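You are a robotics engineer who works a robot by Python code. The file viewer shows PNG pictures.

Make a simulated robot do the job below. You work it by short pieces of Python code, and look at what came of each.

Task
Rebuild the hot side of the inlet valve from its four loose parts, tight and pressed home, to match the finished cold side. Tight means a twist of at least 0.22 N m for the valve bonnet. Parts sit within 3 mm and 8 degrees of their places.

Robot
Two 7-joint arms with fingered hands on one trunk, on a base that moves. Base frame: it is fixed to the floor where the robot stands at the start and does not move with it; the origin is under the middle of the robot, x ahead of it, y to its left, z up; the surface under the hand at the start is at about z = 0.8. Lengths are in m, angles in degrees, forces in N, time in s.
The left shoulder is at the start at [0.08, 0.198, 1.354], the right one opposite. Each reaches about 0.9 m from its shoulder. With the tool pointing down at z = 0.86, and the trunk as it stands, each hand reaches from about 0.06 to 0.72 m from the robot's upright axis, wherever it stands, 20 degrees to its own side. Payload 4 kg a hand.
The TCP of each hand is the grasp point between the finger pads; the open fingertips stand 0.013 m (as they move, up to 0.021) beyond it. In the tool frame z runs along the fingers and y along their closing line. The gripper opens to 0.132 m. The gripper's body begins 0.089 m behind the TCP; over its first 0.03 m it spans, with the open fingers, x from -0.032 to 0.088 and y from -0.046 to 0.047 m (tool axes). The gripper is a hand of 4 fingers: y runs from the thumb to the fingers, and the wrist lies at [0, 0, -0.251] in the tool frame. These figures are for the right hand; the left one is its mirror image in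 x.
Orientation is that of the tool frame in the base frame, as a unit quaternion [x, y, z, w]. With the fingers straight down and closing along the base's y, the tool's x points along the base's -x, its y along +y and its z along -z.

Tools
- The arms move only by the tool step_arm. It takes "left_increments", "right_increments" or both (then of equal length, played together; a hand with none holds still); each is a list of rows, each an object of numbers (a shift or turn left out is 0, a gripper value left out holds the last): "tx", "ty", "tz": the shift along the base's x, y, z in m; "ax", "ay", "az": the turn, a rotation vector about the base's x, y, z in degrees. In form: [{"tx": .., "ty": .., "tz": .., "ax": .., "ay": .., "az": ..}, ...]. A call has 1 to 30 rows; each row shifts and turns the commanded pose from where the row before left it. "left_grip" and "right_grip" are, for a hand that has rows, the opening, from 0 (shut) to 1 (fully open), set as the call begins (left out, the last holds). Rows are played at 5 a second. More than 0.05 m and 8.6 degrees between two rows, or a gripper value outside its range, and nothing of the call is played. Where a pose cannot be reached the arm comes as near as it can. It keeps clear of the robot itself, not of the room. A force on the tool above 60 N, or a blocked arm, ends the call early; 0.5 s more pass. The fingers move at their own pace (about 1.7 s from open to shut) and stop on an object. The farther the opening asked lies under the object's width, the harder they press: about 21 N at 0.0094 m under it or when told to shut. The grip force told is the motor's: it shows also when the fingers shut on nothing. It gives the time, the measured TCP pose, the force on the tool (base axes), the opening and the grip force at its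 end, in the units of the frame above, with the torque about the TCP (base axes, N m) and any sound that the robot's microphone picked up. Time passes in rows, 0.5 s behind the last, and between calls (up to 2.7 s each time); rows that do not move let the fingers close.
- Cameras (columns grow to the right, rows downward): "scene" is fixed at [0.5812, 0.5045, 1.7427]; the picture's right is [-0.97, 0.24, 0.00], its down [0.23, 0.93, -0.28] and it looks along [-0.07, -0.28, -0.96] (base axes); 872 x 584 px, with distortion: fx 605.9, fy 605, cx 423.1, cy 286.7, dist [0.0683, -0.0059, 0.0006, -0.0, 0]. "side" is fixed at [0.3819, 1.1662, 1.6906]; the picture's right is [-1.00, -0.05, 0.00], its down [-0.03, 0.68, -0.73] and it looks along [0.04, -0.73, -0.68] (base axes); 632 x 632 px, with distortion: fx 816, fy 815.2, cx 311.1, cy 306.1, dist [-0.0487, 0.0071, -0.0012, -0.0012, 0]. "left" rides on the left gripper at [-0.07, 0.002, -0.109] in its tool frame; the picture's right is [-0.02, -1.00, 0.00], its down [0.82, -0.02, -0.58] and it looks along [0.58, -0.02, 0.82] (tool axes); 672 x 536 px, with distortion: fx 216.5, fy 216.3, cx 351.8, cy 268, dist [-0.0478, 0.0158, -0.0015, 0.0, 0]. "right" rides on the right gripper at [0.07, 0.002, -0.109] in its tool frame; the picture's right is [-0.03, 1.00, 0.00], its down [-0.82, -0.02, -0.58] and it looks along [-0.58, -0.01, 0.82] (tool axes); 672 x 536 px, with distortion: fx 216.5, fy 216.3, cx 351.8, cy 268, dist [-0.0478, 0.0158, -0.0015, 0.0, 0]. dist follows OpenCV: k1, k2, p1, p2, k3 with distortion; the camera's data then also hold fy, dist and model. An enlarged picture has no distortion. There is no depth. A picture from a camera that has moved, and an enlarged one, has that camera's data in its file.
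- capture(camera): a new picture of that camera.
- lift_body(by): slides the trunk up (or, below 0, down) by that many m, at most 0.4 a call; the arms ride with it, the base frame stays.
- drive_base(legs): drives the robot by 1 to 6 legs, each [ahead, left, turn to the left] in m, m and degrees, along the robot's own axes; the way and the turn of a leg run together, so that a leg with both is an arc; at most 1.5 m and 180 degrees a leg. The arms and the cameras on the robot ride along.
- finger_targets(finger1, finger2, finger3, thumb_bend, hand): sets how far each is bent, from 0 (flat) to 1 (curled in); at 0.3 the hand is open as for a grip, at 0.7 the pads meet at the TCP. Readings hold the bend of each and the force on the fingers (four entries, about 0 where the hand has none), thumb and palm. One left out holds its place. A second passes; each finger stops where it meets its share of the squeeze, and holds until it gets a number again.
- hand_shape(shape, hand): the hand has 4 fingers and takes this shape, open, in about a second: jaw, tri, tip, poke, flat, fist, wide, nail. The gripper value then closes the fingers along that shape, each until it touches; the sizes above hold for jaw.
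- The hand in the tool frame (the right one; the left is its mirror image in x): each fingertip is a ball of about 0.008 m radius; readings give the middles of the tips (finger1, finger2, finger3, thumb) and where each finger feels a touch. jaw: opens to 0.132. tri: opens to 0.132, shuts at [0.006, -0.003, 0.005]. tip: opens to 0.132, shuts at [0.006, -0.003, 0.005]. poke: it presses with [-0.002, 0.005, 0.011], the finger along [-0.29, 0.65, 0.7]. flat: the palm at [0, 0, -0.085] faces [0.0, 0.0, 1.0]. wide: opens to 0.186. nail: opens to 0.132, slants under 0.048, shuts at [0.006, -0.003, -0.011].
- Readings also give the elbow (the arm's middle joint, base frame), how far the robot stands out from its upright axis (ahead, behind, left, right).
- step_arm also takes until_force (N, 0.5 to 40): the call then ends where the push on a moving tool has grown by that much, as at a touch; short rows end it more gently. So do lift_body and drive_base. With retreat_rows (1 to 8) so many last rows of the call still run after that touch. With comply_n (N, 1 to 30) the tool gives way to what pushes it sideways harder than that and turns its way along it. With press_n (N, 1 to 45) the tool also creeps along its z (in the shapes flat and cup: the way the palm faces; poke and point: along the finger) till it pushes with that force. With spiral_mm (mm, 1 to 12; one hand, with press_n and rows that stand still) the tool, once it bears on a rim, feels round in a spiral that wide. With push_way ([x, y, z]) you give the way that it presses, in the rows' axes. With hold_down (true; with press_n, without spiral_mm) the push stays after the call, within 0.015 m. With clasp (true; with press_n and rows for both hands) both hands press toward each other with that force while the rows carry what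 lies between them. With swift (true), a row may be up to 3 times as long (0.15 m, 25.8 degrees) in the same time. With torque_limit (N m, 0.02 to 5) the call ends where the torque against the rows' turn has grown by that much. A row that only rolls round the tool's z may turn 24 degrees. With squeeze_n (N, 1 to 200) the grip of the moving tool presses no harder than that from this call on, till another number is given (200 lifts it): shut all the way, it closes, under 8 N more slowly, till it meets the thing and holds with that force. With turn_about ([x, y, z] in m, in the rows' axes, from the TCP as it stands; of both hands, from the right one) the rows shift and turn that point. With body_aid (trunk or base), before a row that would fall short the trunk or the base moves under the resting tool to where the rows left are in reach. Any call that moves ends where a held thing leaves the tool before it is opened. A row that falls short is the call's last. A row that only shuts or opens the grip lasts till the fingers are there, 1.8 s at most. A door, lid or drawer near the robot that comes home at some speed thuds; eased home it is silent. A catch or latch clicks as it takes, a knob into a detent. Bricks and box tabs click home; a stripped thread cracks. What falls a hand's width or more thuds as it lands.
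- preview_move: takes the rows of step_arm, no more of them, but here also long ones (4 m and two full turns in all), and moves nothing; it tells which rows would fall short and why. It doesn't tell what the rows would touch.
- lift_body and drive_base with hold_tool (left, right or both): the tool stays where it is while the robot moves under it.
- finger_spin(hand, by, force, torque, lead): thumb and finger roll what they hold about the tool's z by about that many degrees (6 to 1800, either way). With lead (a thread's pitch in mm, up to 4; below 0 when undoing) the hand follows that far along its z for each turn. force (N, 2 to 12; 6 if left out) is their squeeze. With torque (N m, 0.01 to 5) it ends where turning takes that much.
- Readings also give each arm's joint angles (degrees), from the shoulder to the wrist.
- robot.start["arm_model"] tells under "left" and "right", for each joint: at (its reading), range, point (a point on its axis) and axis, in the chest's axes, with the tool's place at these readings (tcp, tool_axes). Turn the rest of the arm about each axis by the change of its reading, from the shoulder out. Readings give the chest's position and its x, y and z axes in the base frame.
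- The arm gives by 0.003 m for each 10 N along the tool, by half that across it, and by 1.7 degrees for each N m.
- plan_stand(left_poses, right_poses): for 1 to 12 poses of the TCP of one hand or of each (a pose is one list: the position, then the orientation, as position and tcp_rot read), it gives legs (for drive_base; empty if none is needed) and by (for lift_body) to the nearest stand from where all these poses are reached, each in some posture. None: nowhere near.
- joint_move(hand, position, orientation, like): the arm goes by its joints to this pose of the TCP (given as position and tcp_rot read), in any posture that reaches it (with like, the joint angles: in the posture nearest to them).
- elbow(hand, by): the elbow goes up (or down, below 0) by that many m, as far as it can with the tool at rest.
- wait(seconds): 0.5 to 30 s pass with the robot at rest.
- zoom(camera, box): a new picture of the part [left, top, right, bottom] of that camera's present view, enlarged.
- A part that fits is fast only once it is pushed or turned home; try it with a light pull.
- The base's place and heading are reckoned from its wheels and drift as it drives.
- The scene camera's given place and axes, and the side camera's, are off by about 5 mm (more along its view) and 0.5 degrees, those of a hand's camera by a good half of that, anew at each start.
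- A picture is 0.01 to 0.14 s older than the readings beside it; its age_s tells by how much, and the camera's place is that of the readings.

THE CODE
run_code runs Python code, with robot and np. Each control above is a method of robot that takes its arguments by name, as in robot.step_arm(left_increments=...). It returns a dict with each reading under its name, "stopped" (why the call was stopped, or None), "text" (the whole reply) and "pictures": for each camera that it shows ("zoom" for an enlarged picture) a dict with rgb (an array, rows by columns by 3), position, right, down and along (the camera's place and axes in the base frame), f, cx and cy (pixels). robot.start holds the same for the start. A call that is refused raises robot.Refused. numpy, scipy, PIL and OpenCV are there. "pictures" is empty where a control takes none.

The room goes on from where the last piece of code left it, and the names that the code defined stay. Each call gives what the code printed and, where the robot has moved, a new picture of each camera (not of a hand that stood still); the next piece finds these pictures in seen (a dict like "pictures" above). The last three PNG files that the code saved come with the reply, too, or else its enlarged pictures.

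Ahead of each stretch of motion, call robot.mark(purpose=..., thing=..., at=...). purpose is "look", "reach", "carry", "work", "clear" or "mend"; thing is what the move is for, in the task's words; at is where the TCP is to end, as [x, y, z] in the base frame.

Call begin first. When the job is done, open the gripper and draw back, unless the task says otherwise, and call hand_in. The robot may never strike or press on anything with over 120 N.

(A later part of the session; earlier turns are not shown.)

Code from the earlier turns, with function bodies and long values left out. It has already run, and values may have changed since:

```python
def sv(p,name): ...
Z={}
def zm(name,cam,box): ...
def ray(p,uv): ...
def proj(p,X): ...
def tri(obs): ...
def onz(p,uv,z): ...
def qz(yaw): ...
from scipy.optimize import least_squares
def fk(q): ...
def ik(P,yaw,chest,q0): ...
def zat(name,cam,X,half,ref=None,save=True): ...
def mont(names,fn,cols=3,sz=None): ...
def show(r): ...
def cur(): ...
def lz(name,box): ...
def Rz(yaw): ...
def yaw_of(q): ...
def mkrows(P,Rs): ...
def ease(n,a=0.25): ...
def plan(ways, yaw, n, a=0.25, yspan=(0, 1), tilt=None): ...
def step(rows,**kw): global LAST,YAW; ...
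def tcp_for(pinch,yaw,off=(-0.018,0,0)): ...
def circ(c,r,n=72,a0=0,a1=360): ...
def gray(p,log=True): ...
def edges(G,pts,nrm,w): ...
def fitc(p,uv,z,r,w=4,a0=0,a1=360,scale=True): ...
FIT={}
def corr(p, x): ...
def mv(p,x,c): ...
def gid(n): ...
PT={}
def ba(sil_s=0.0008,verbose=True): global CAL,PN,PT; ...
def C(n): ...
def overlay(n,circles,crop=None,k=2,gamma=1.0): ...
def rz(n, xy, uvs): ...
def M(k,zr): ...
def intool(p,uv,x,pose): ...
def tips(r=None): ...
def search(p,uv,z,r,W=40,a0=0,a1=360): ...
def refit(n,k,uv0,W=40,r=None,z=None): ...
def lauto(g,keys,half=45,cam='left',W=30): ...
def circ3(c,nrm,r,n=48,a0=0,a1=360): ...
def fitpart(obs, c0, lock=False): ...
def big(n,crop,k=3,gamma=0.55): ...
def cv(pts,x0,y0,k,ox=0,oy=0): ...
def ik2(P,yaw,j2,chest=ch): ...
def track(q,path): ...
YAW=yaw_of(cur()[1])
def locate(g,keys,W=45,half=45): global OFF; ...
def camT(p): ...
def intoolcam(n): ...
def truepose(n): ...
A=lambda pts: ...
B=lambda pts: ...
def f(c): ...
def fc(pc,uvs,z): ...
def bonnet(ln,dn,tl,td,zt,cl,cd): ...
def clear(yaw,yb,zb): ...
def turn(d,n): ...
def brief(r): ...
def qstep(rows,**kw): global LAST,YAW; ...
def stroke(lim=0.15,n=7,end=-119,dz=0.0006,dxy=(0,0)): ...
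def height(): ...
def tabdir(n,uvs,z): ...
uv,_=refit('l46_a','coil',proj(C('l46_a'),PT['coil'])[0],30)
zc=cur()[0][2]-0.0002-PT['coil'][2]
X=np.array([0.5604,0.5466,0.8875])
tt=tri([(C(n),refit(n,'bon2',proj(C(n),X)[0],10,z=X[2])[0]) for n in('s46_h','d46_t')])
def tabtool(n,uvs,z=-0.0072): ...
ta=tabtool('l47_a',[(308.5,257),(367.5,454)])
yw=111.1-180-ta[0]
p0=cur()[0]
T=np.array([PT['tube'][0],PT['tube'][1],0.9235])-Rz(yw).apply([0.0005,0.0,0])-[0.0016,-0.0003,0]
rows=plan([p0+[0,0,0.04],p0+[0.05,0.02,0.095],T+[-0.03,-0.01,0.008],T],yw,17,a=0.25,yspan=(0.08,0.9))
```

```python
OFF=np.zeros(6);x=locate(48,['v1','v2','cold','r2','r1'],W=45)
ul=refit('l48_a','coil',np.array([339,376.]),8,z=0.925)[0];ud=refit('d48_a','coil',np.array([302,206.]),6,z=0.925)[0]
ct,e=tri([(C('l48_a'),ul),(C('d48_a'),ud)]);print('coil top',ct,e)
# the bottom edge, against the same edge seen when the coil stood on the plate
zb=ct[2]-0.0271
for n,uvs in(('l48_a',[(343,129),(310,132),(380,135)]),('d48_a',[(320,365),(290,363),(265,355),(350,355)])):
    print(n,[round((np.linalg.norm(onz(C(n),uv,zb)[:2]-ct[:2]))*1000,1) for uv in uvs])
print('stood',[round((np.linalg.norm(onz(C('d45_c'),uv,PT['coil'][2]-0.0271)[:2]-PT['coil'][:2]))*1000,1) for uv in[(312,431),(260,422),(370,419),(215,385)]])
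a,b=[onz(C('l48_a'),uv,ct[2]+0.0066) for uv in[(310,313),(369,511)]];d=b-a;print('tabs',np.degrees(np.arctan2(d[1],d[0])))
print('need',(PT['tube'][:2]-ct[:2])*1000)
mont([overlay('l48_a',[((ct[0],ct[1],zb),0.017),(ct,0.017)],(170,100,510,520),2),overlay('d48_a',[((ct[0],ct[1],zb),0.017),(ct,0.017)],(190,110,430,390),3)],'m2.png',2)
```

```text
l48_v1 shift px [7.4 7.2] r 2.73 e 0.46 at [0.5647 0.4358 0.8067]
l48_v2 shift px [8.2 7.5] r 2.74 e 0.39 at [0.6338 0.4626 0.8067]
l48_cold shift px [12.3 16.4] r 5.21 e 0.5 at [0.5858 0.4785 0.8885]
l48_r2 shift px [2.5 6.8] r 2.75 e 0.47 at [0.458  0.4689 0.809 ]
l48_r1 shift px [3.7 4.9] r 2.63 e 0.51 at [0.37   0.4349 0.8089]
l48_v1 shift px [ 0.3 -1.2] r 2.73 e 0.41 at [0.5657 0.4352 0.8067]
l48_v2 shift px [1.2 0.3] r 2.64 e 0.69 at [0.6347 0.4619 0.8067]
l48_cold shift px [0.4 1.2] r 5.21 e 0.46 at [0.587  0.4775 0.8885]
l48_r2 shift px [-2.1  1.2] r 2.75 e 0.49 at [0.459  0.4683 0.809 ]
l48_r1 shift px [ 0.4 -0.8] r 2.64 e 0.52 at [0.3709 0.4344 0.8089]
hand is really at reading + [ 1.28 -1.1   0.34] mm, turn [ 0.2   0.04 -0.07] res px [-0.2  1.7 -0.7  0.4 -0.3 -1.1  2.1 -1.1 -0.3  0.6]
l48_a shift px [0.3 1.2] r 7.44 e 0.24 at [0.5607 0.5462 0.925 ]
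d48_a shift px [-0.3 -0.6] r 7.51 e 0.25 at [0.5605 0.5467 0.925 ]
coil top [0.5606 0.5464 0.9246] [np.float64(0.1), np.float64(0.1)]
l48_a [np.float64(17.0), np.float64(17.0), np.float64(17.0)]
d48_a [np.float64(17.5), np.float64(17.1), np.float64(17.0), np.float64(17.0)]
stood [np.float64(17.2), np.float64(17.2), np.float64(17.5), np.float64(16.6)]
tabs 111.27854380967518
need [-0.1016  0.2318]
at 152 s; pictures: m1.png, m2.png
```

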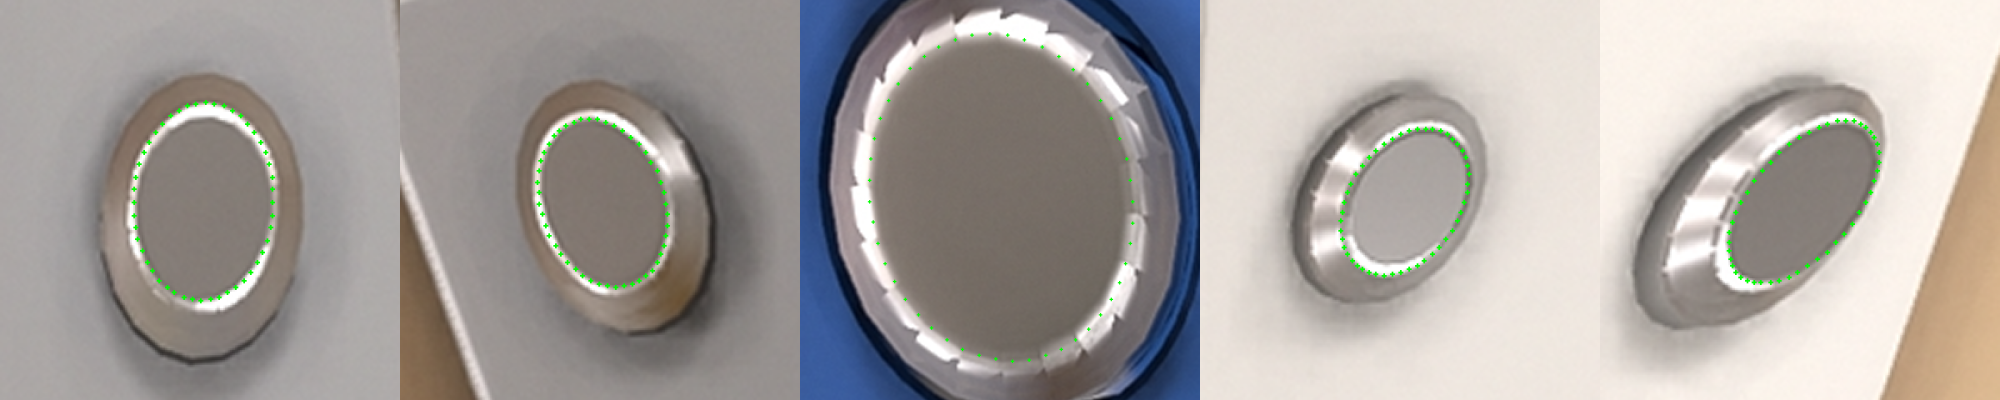

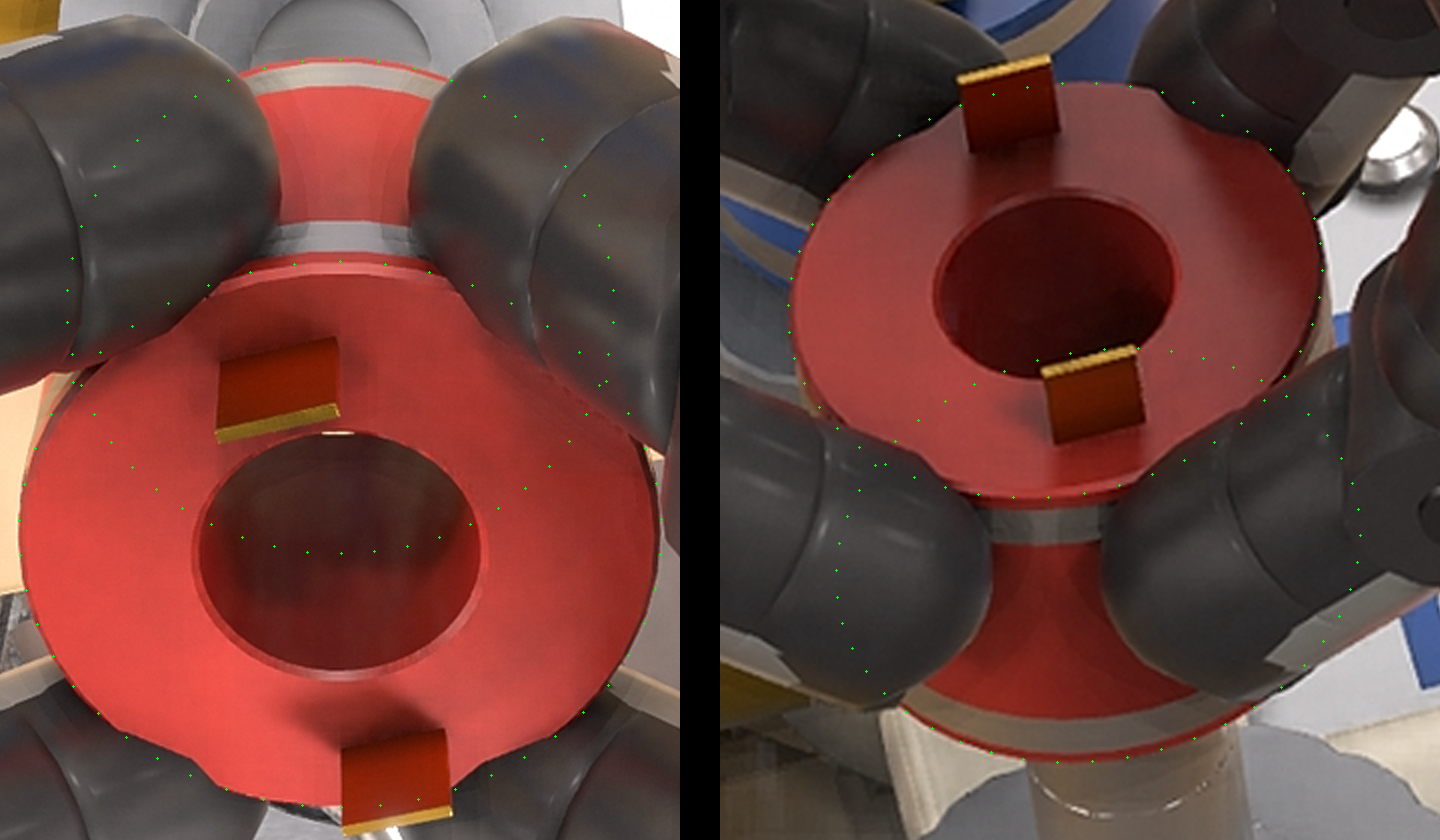

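```python
robot.mark(purpose='carry',thing='coil',at=list(cur()[0]-[0,0,0.042]))
rows=[dict(tx=-0.0001,ty=0.0002,tz=-0.004)]+[dict(tz=-0.003)]*4+[dict(tz=-0.004)]*5+[dict(tz=-0.002)]*4
r=step(rows,until_force=4)
lz('l49_a',[290,190,410,286])
zat('d49_a','side',[0.5604,0.5468,0.872],45,seen['side'])
def coilz(n):
    p=C(n);z=cur()[0][2]+0.0003
    uv,rr,e=fitc(p,search(p,proj(p,[0.5605,0.5467,z])[0],z,0.0168,14),z,0.0168,3)
    s=least_squares(lambda h:proj(p,[0.5605,0.5467,h[0]])[0]-uv,[z],x_scale=.001);print('coil top edge z',s.x,s.fun.round(1),round(rr*1000,1),e)
coilz('d49_a')
p=C('d0_cold');uv,rr,e=fitc(p,search(p,proj(p,[0.587,0.4775,0.883])[0],0.883,0.0168,14),0.883,0.0168,3)
print('cold coil top edge z',least_squares(lambda h:proj(p,[0.587,0.4775,h[0]])[0]-uv,[0.883],x_scale=.001).x,rr,e)
```

```text
stopped: None
t: 154.8
left_position: [0.5605, 0.5473, 0.8824]
left_tcp_rot: [0.668, 0.744, -0.001, 0.001]
left_ft_force: [0.3, 0.9, 2.4]
left_ft_torque: [-0.02, 0.03, -0.02]
left_gripper_width: 0.0128
left_finger_force: 11.3
left_shape: jaw
left_bend: [0.69, 0.69, 0.69, 0.66]
left_finger forces: [14.5, 10.2, 14.7, 0.0, 8.2, 0.0]
left_fingertips: [[-0.018, 0.0115, 0.0039], [0.0182, 0.0106, 0.0031], [0.0176, -0.0111, 0.0043], [-0.0187, -0.0104, 0.0031]]
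left_touch: [[-0.014, 0.008, 0.005], [0.0142, 0.0076, 0.0033], [0.0141, -0.0096, 0.0047], [-0.0139, -0.0084, 0.0033]]
left_joint angles: [34.0, 22.3, 52.9, 15.3, 35.7, -110.1, 8.0]
left_elbow: [0.3045, 0.3765, 1.1676]
left joints allow a turn about the tool's z of: [190.0, -160.0]
trunk travel left (down, up): [-0.741, 0.099]
robot x, y, heading: [0.0262, 0.0469, -0.7]
chest position: [0.0304, 0.0496, 1.332]
heard: snap
stops so far: 3
yaw -83.84
coil top edge z [0.8837] [-0.5  0.1] 16.6 1.2792321840916725
cold coil top edge z [0.8836] 0.01702108833096001 0.2566423391839234
at 155 s; pictures: scene, left, side, l49_a.png, d49_a.png
```

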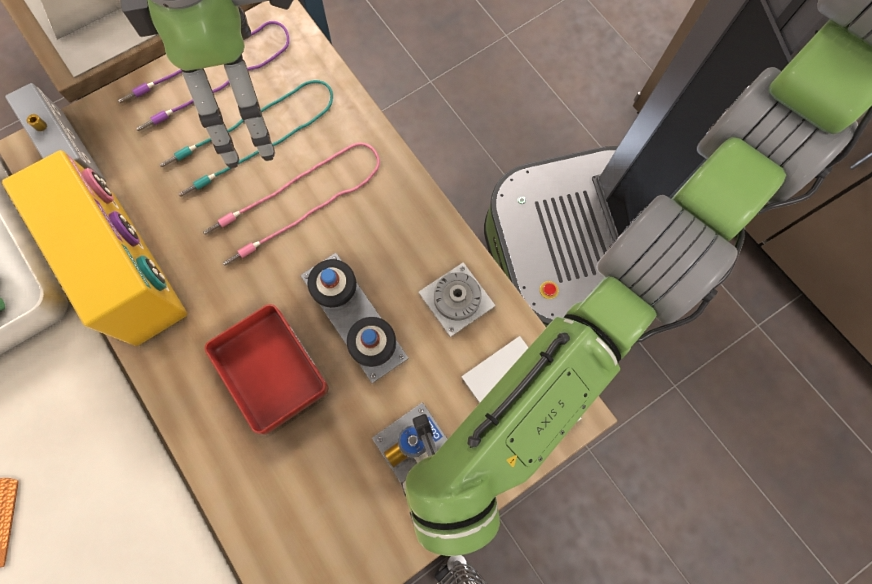

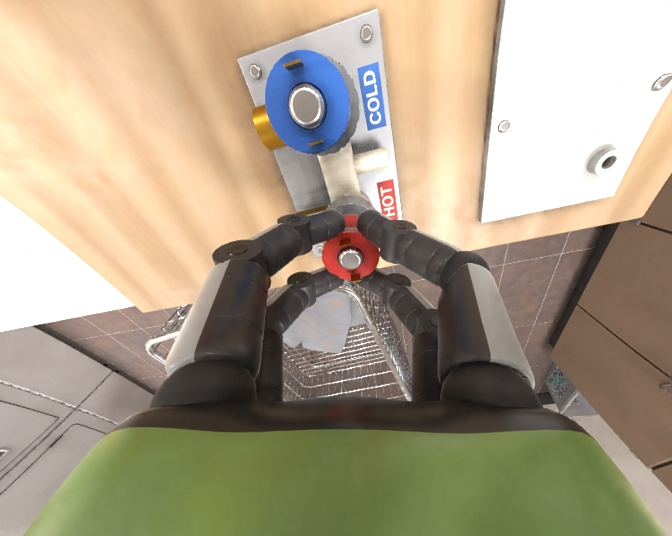

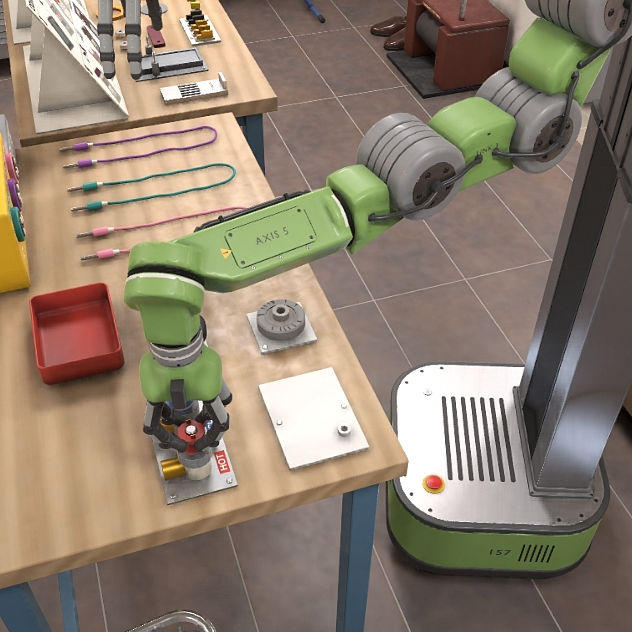

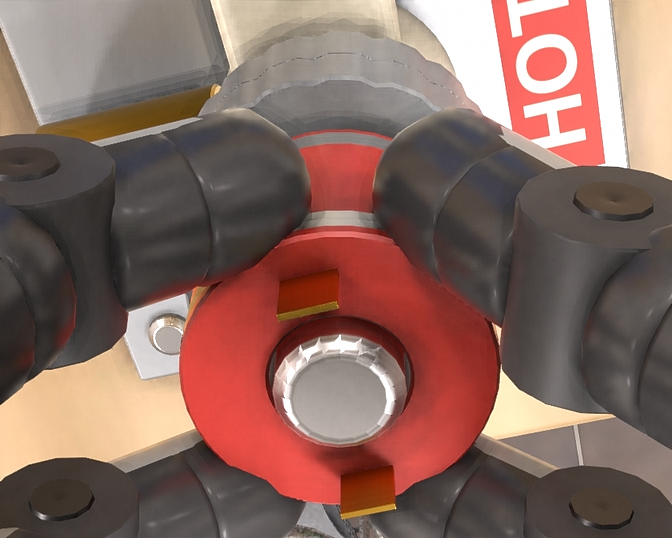

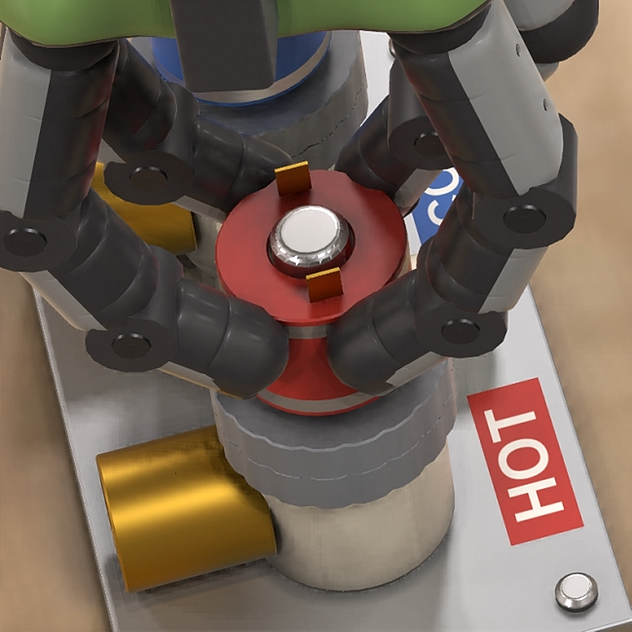

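```python
robot.mark(purpose='work',thing='coil',at=list(cur()[0]-[0,0,0.001]))
r=qstep([dict(tz=-0.0008)]*8,until_force=12)
zat('d50_a','side',[0.5604,0.5468,0.872],45,save=False)
F=r['left_ft_force'][2]
r=qstep([dict(tz=0.0006)]*12,until_force=float(min(F+3,20)))
zat('d51_a','side',[0.5604,0.5468,0.872],45,save=False)
mont([big(n,(200,150,430,440),3,0.9) for n in('d49_a','d50_a','d51_a')],'m1.png',3)
```

```text
z [0.5595, 0.5473, 0.8789] yaw -83.8 F [-3.7, -1.3, 12.2] T [0.0, 0.06, 0.02] ff [16.5, 10.1, 17.1, 0.0, 9.8, 0.0] w 0.0127 | None []
  z [0.5594, 0.5473, 0.8793] yaw -83.8 F [-0.7, 1.1, 3.1] T [0.06, 0.03, 0.01] ff [15.3, 11.4, 15.7, 0.1, 9.1, 0.0] w 0.0126 | None []
at 159 s; pictures: scene, side
```

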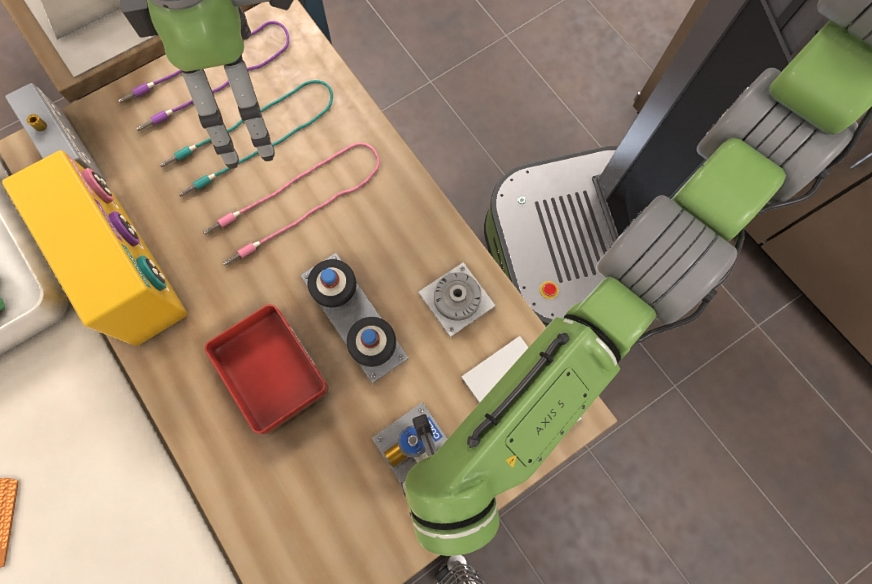

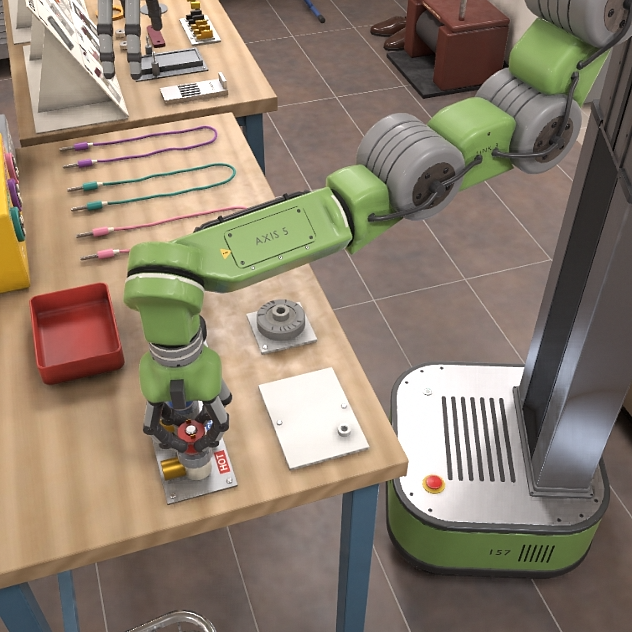

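View /workdir/runs/start0/m1.png

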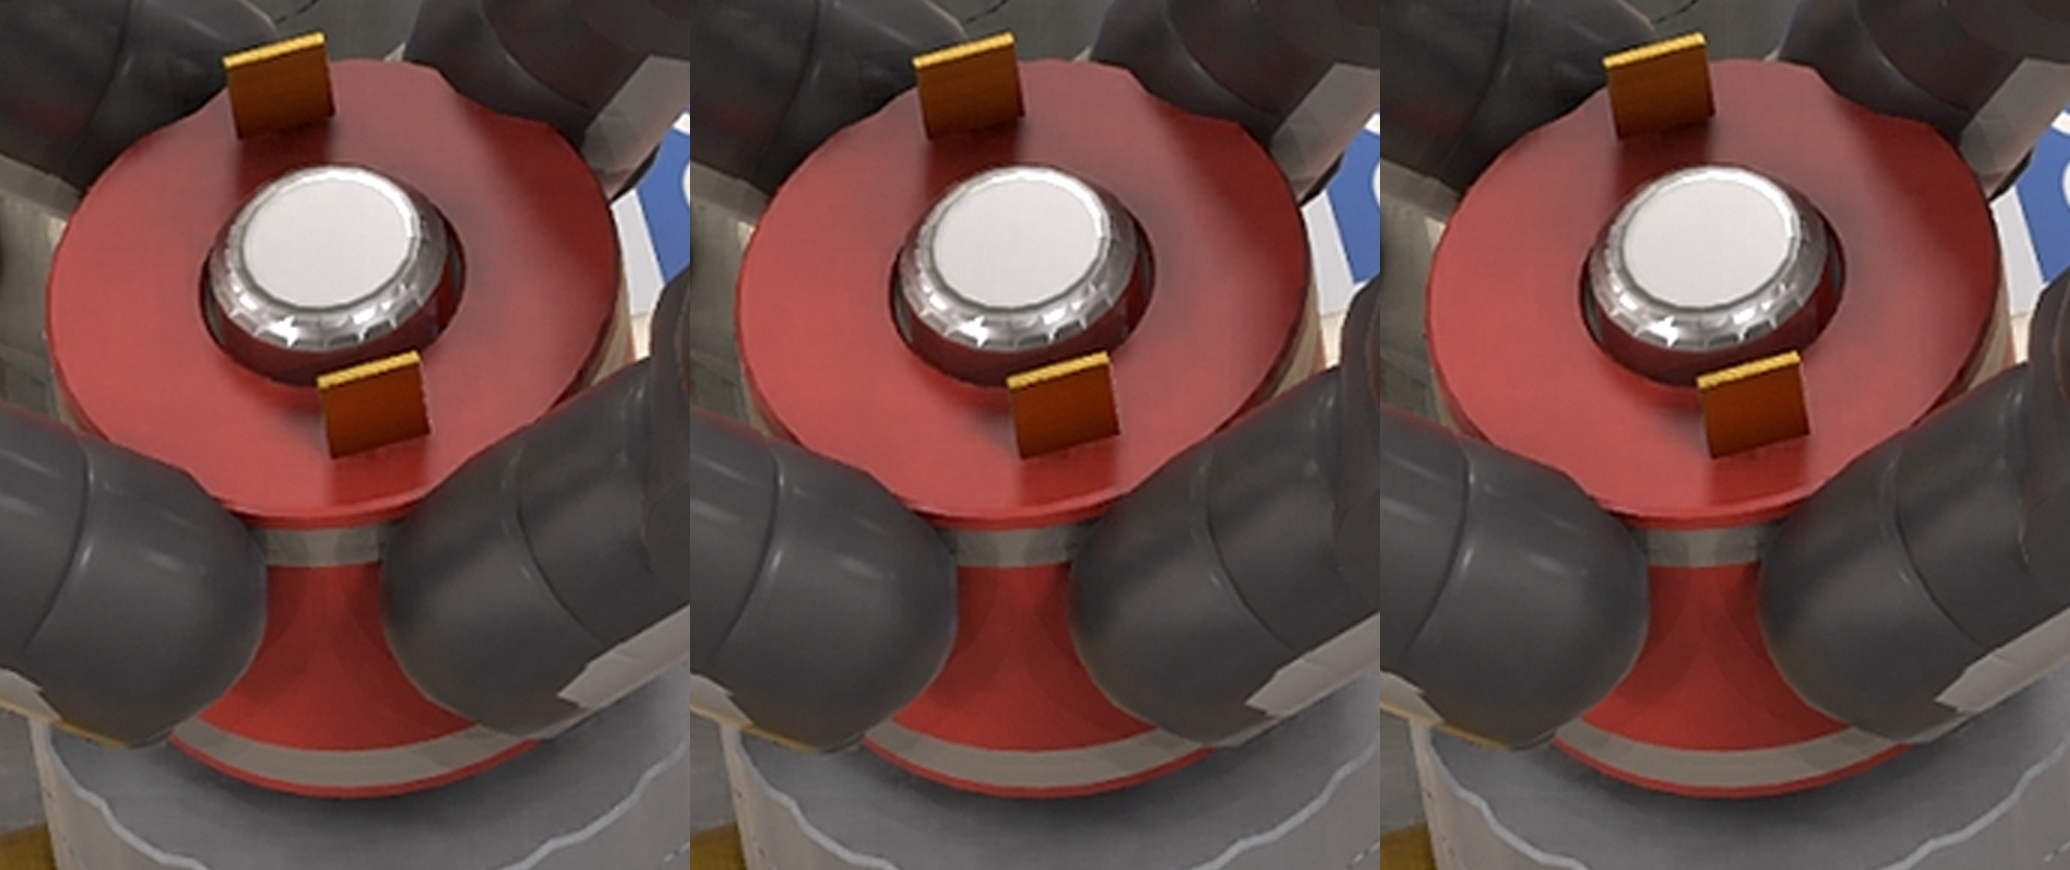

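```python
r=qstep([dict(tz=0.0008)]*8,until_force=6)
zat('d52_a','side',[0.5604,0.5468,0.872],45,save=False)
mont([big(n,(200,150,430,440),3,0.9) for n in('d50_a','d52_a')],'m3.png',2)
```

```text
z [0.5606, 0.5473, 0.8817] yaw -83.8 F [0.0, 0.1, -0.6] T [-0.01, -0.02, 0.01] ff [15.7, 10.7, 14.6, 0.0, 8.9, 0.0] w 0.0125 | stopped in row 8 (left hand): the force on the tool changed by as much as was asked; the commanded pose now lies on the row's line, as far along as the tool got ['heard: pop', "stopped in row 8 (left hand): the force on the tool changed by as much as was asked; the commanded pose now lies on the row's line, as far along as the tool got"]
at 161 s; pictures: scene, side, m3.png
```

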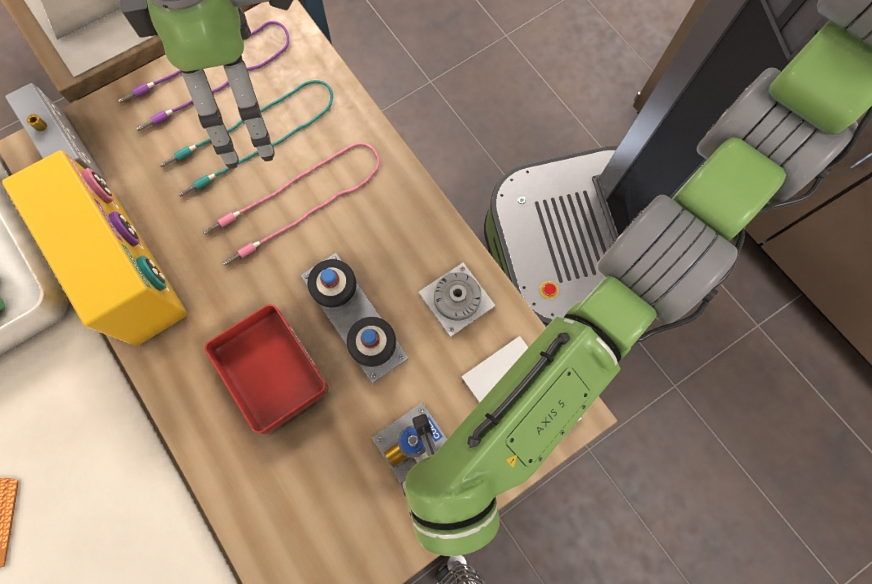

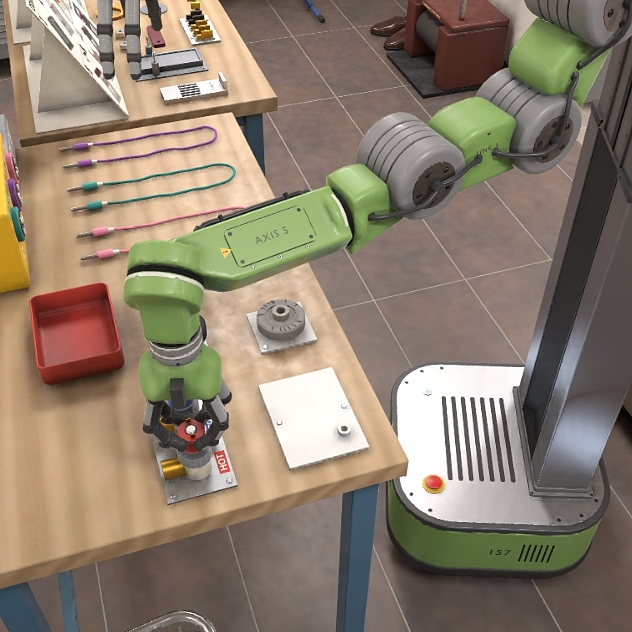

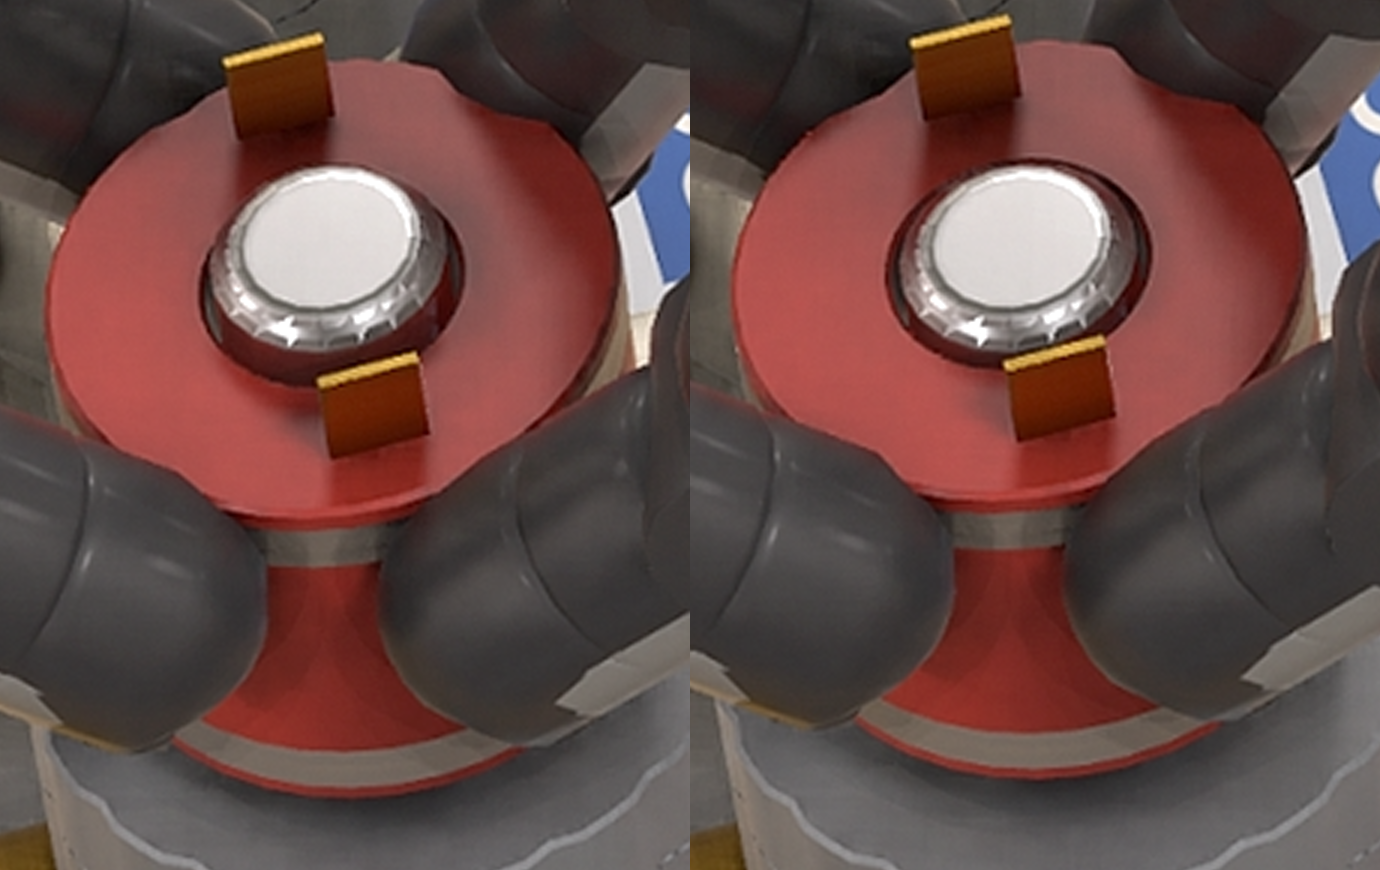

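```python
robot.mark(purpose='mend',thing='coil',at=list(cur()[0]-[0,0,0.003]))
r=qstep([dict(tz=-0.001)]*10,until_force=10)
zat('d53_a','side',[0.5604,0.5468,0.872],45,save=False)
mont([big(n,(200,150,430,440),3,0.9) for n in('d50_a','d53_a')],'m4.png',2)
```

```text
z [0.5599, 0.5473, 0.8811] yaw -83.8 F [-0.7, -0.4, 2.4] T [0.02, 0.01, -0.02] ff [16.7, 11.3, 15.8, 0.0, 9.6, 0.0] w 0.0126 | stopped in row 9 (left hand): the force on the tool changed by as much as was asked; the commanded pose now lies on the row's line, as far along as the tool got ["stopped in row 9 (left hand): the force on the tool changed by as much as was asked; the commanded pose now lies on the row's line, as far along as the tool got"]
at 163 s; pictures: scene, side, m4.png
```

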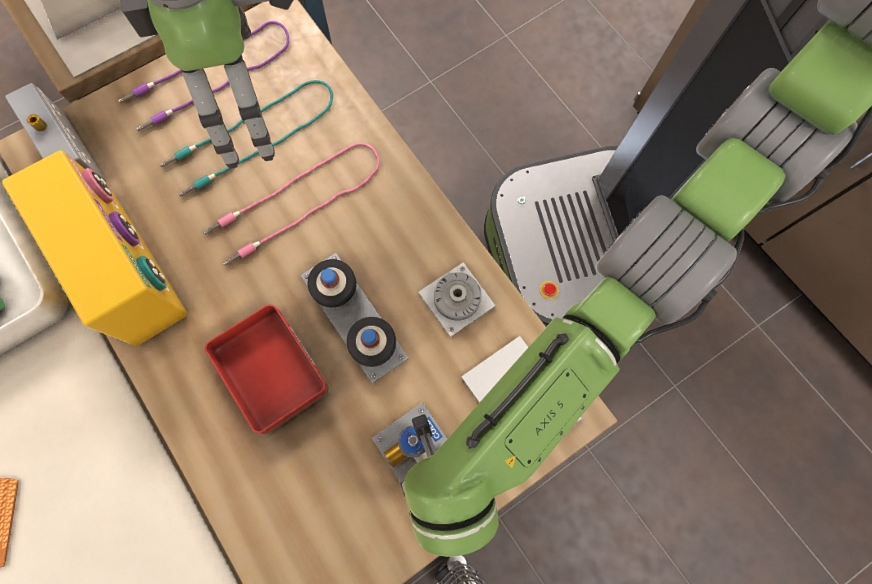

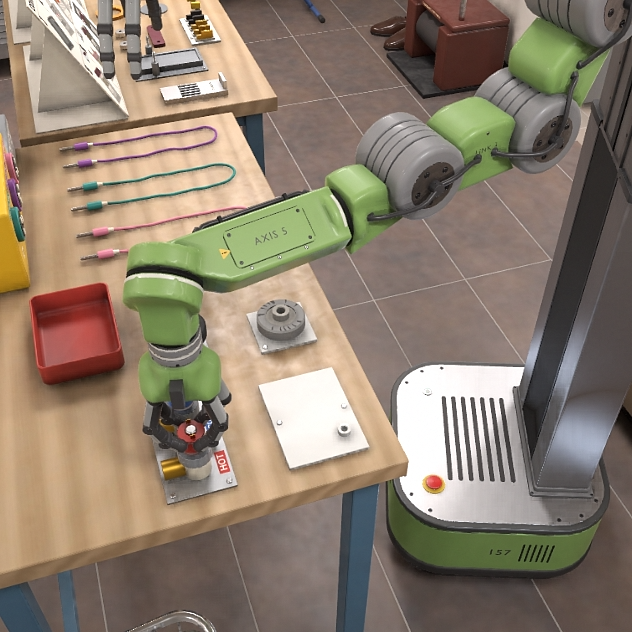

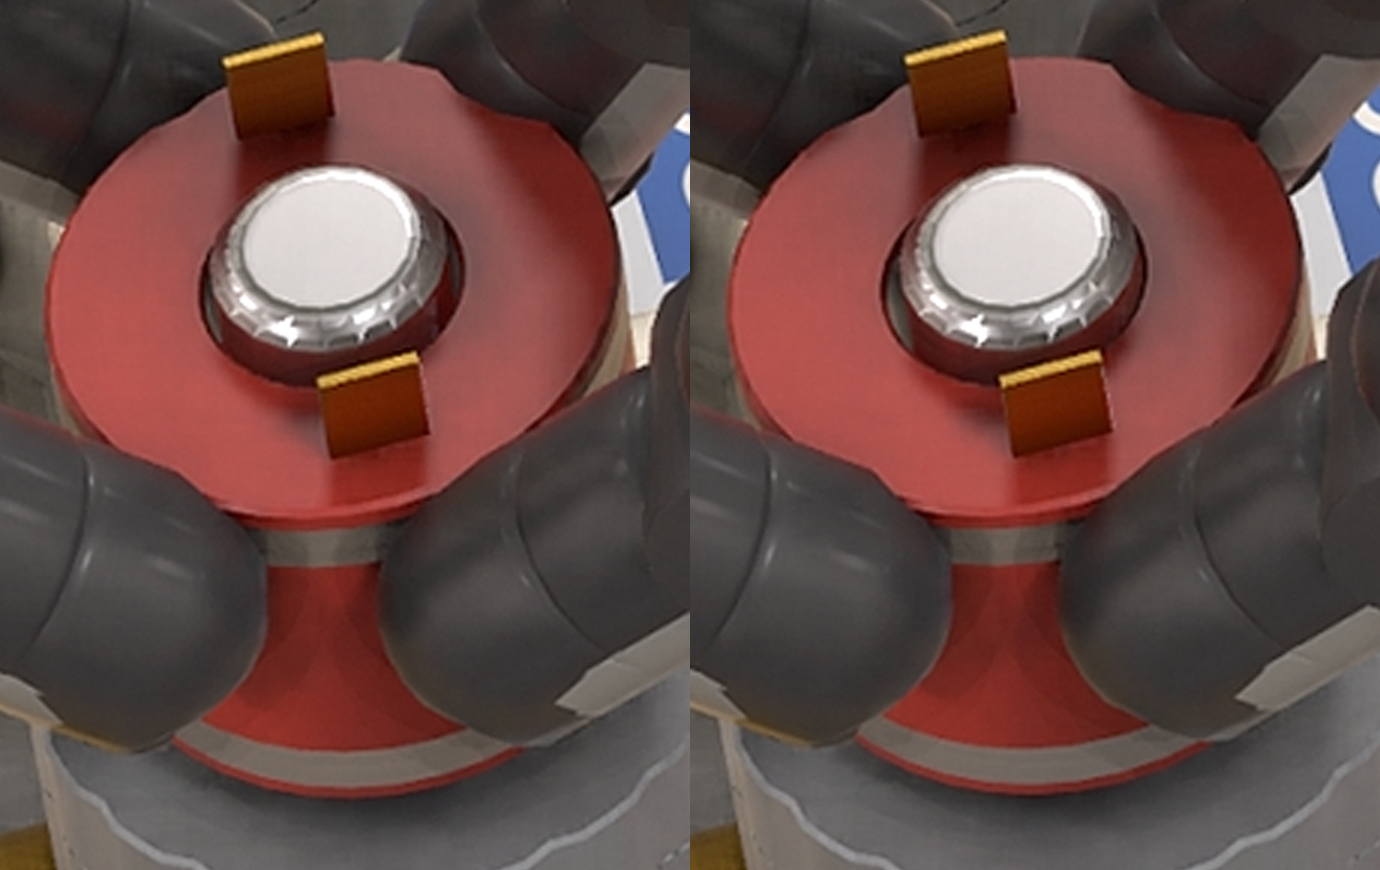

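```python
r=qstep([dict(tz=0.003,tx=-0.0004),dict(tz=0.005),dict(tz=0.005),{}])
z=cur()[0][2];n=int(round((z-0.8800+0.004)/0.002));print(z,n)
r=qstep([dict(tz=-0.002)]*n,until_force=8)
zat('d54_a','side',[0.5604,0.5468,0.872],45,save=False)
mont([big(n,(200,150,430,440),3,0.9) for n in('d50_a','d54_a')],'m5.png',2)
```

```text
z [0.5595, 0.5468, 0.892] yaw -83.8 F [1.5, 1.0, -0.7] T [0.05, -0.01, -0.01] ff [16.3, 12.0, 15.1, 0.1, 8.9, 0.0] w 0.0125 | None []
0.892 8
  z [0.5603, 0.5477, 0.881] yaw -83.8 F [-0.1, -0.1, 2.1] T [0.0, 0.02, 0.01] ff [17.0, 11.6, 16.0, 0.0, 9.8, 0.0] w 0.0125 | stopped in row 8 (left hand): the force on the tool changed by as much as was asked; the commanded pose now lies on the row's line, as far along as the tool got ['heard: snap', "stopped in row 8 (left hand): the force on the tool changed by as much as was asked; the commanded pose now lies on the row's line, as far along as the tool got"]
at 167 s; pictures: scene, side, m5.png
```

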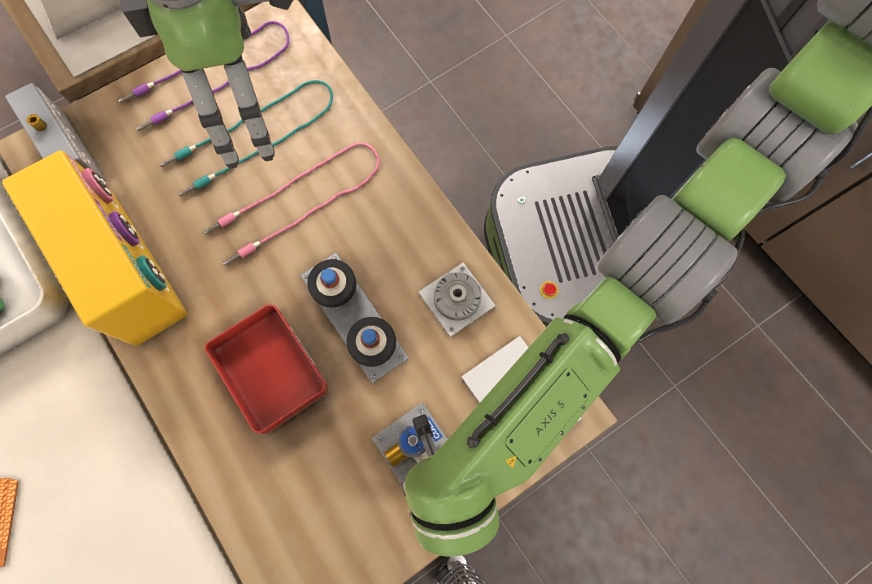

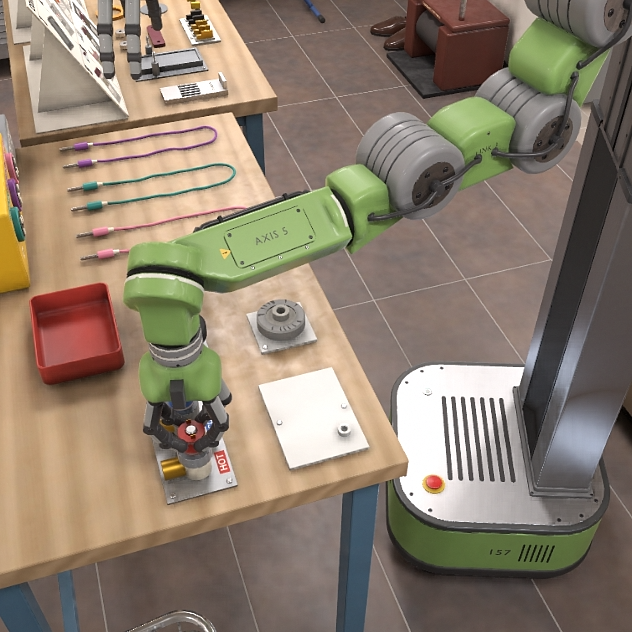

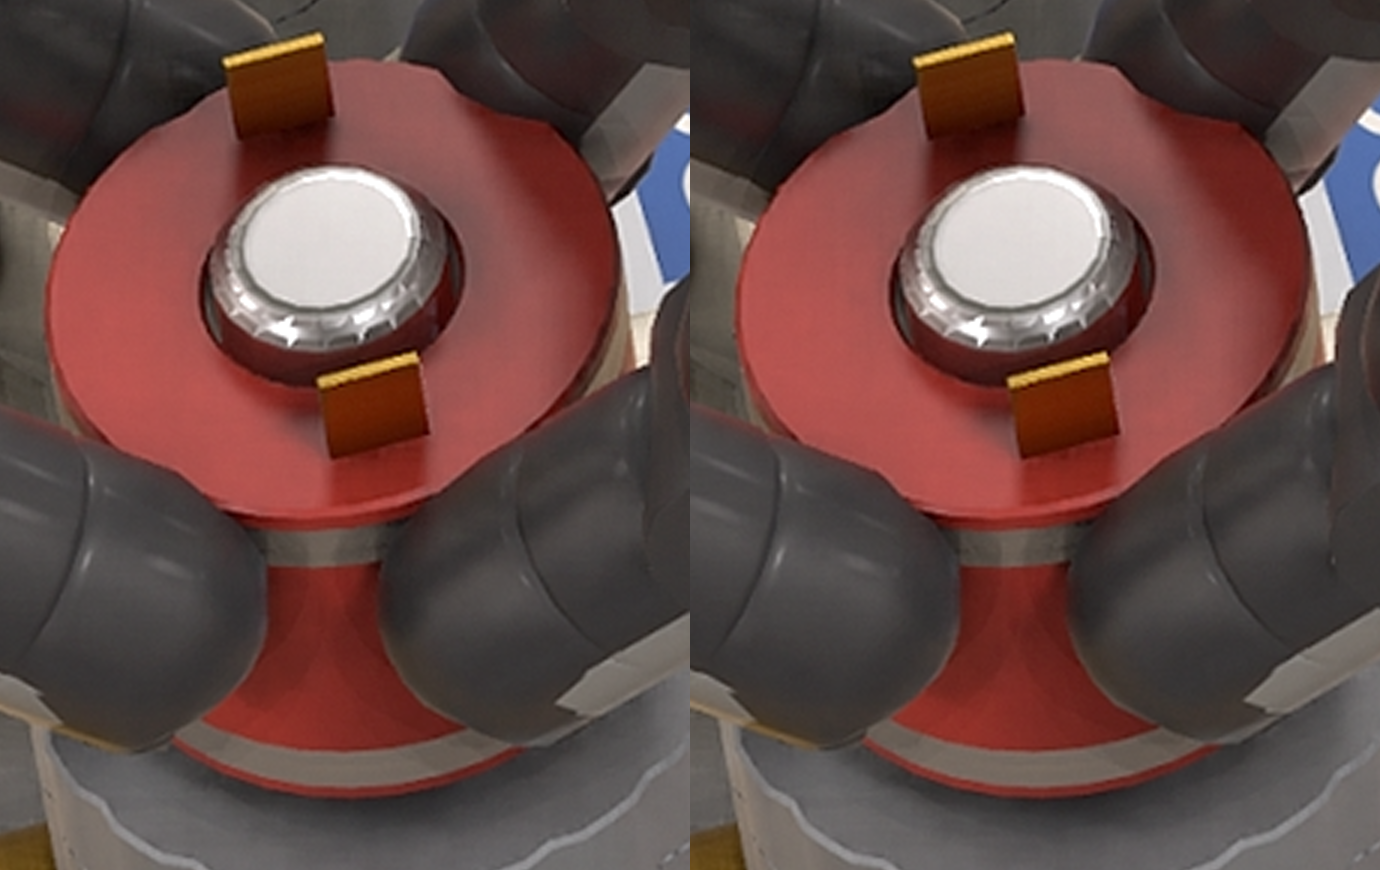

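```python
p0=cur()[0];T=np.array([0.46,0.50,0.96])
robot.mark(purpose='clear',thing='coil',at=list(T))
r=qstep([{}],left_grip=1.0)
p0=cur()[0]
r=step(plan([[p0[0],p0[1],0.955],T],YAW,11,a=0.3))
zat('s60','scene',[0.574,0.512,0.87],50,seen['scene']);zat('d60','side',[0.574,0.512,0.85],68,seen['side'])
zat('s60_h','scene',[0.5605,0.5467,0.887],25,seen['scene'],False);zat('d60_h','side',[0.5605,0.5467,0.88],35,seen['side'],False)
X=np.array([0.5605,0.5467,0.8828]);ob=[]
for n in('s60_h','d60_h'):
    p=C(n);uv,rr,e=fitc(p,search(p,proj(p,X)[0],X[2],0.017,10),X[2],0.017,3);ob.append((p,uv));print(rr,e)
print('red coil top',tri(ob))
sv(Z['s60_h'],'m6.png')
```

```text
z [0.5601, 0.5468, 0.8801] yaw -83.8 F [-0.1, 0.1, -0.5] T [0.0, 0.02, -0.01] ff [0.1, 0.0, 0.0, 0.0, 0.1, 0.1] w 0.131 | None []
stopped: None
t: 170.9
left_position: [0.4617, 0.4985, 0.962]
left_tcp_rot: [0.668, 0.744, -0.001, 0.002]
left_ft_force: [-0.5, 0.4, -0.7]
left_ft_torque: [0.01, -0.01, -0.02]
left_gripper_width: 0.1308
left_finger_force: 0.1
left_shape: jaw
left_bend: [0.3, 0.3, 0.3, 0.31]
left_finger forces: [0.0, 0.0, 0.0, 0.1, 0.1, 0.1]
left_fingertips: [[-0.0178, 0.0744, 0.0052], [0.0184, 0.0743, 0.0055], [0.018, -0.0739, 0.0062], [-0.018, -0.0739, 0.0046]]
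left_joint angles: [36.0, -14.7, 96.8, 20.8, 46.6, -129.0, 16.8]
left_elbow: [0.2088, 0.319, 1.1789]
left joints allow a turn about the tool's z of: [210.0, -150.0]
trunk travel left (down, up): [-0.749, 0.091]
robot x, y, heading: [0.0262, 0.0469, -0.7]
chest position: [0.0298, 0.0495, 1.3312]
stops so far: 3
yaw -83.84
0.017000072949213817 0.2474437449220956
0.016987511649847825 0.2551033240357268
red coil top (array([0.5604, 0.5468, 0.8834]), [np.float64(0.0), np.float64(0.0)])
at 171 s; pictures: scene, left, side, s60.png, d60.png, m6.png
```

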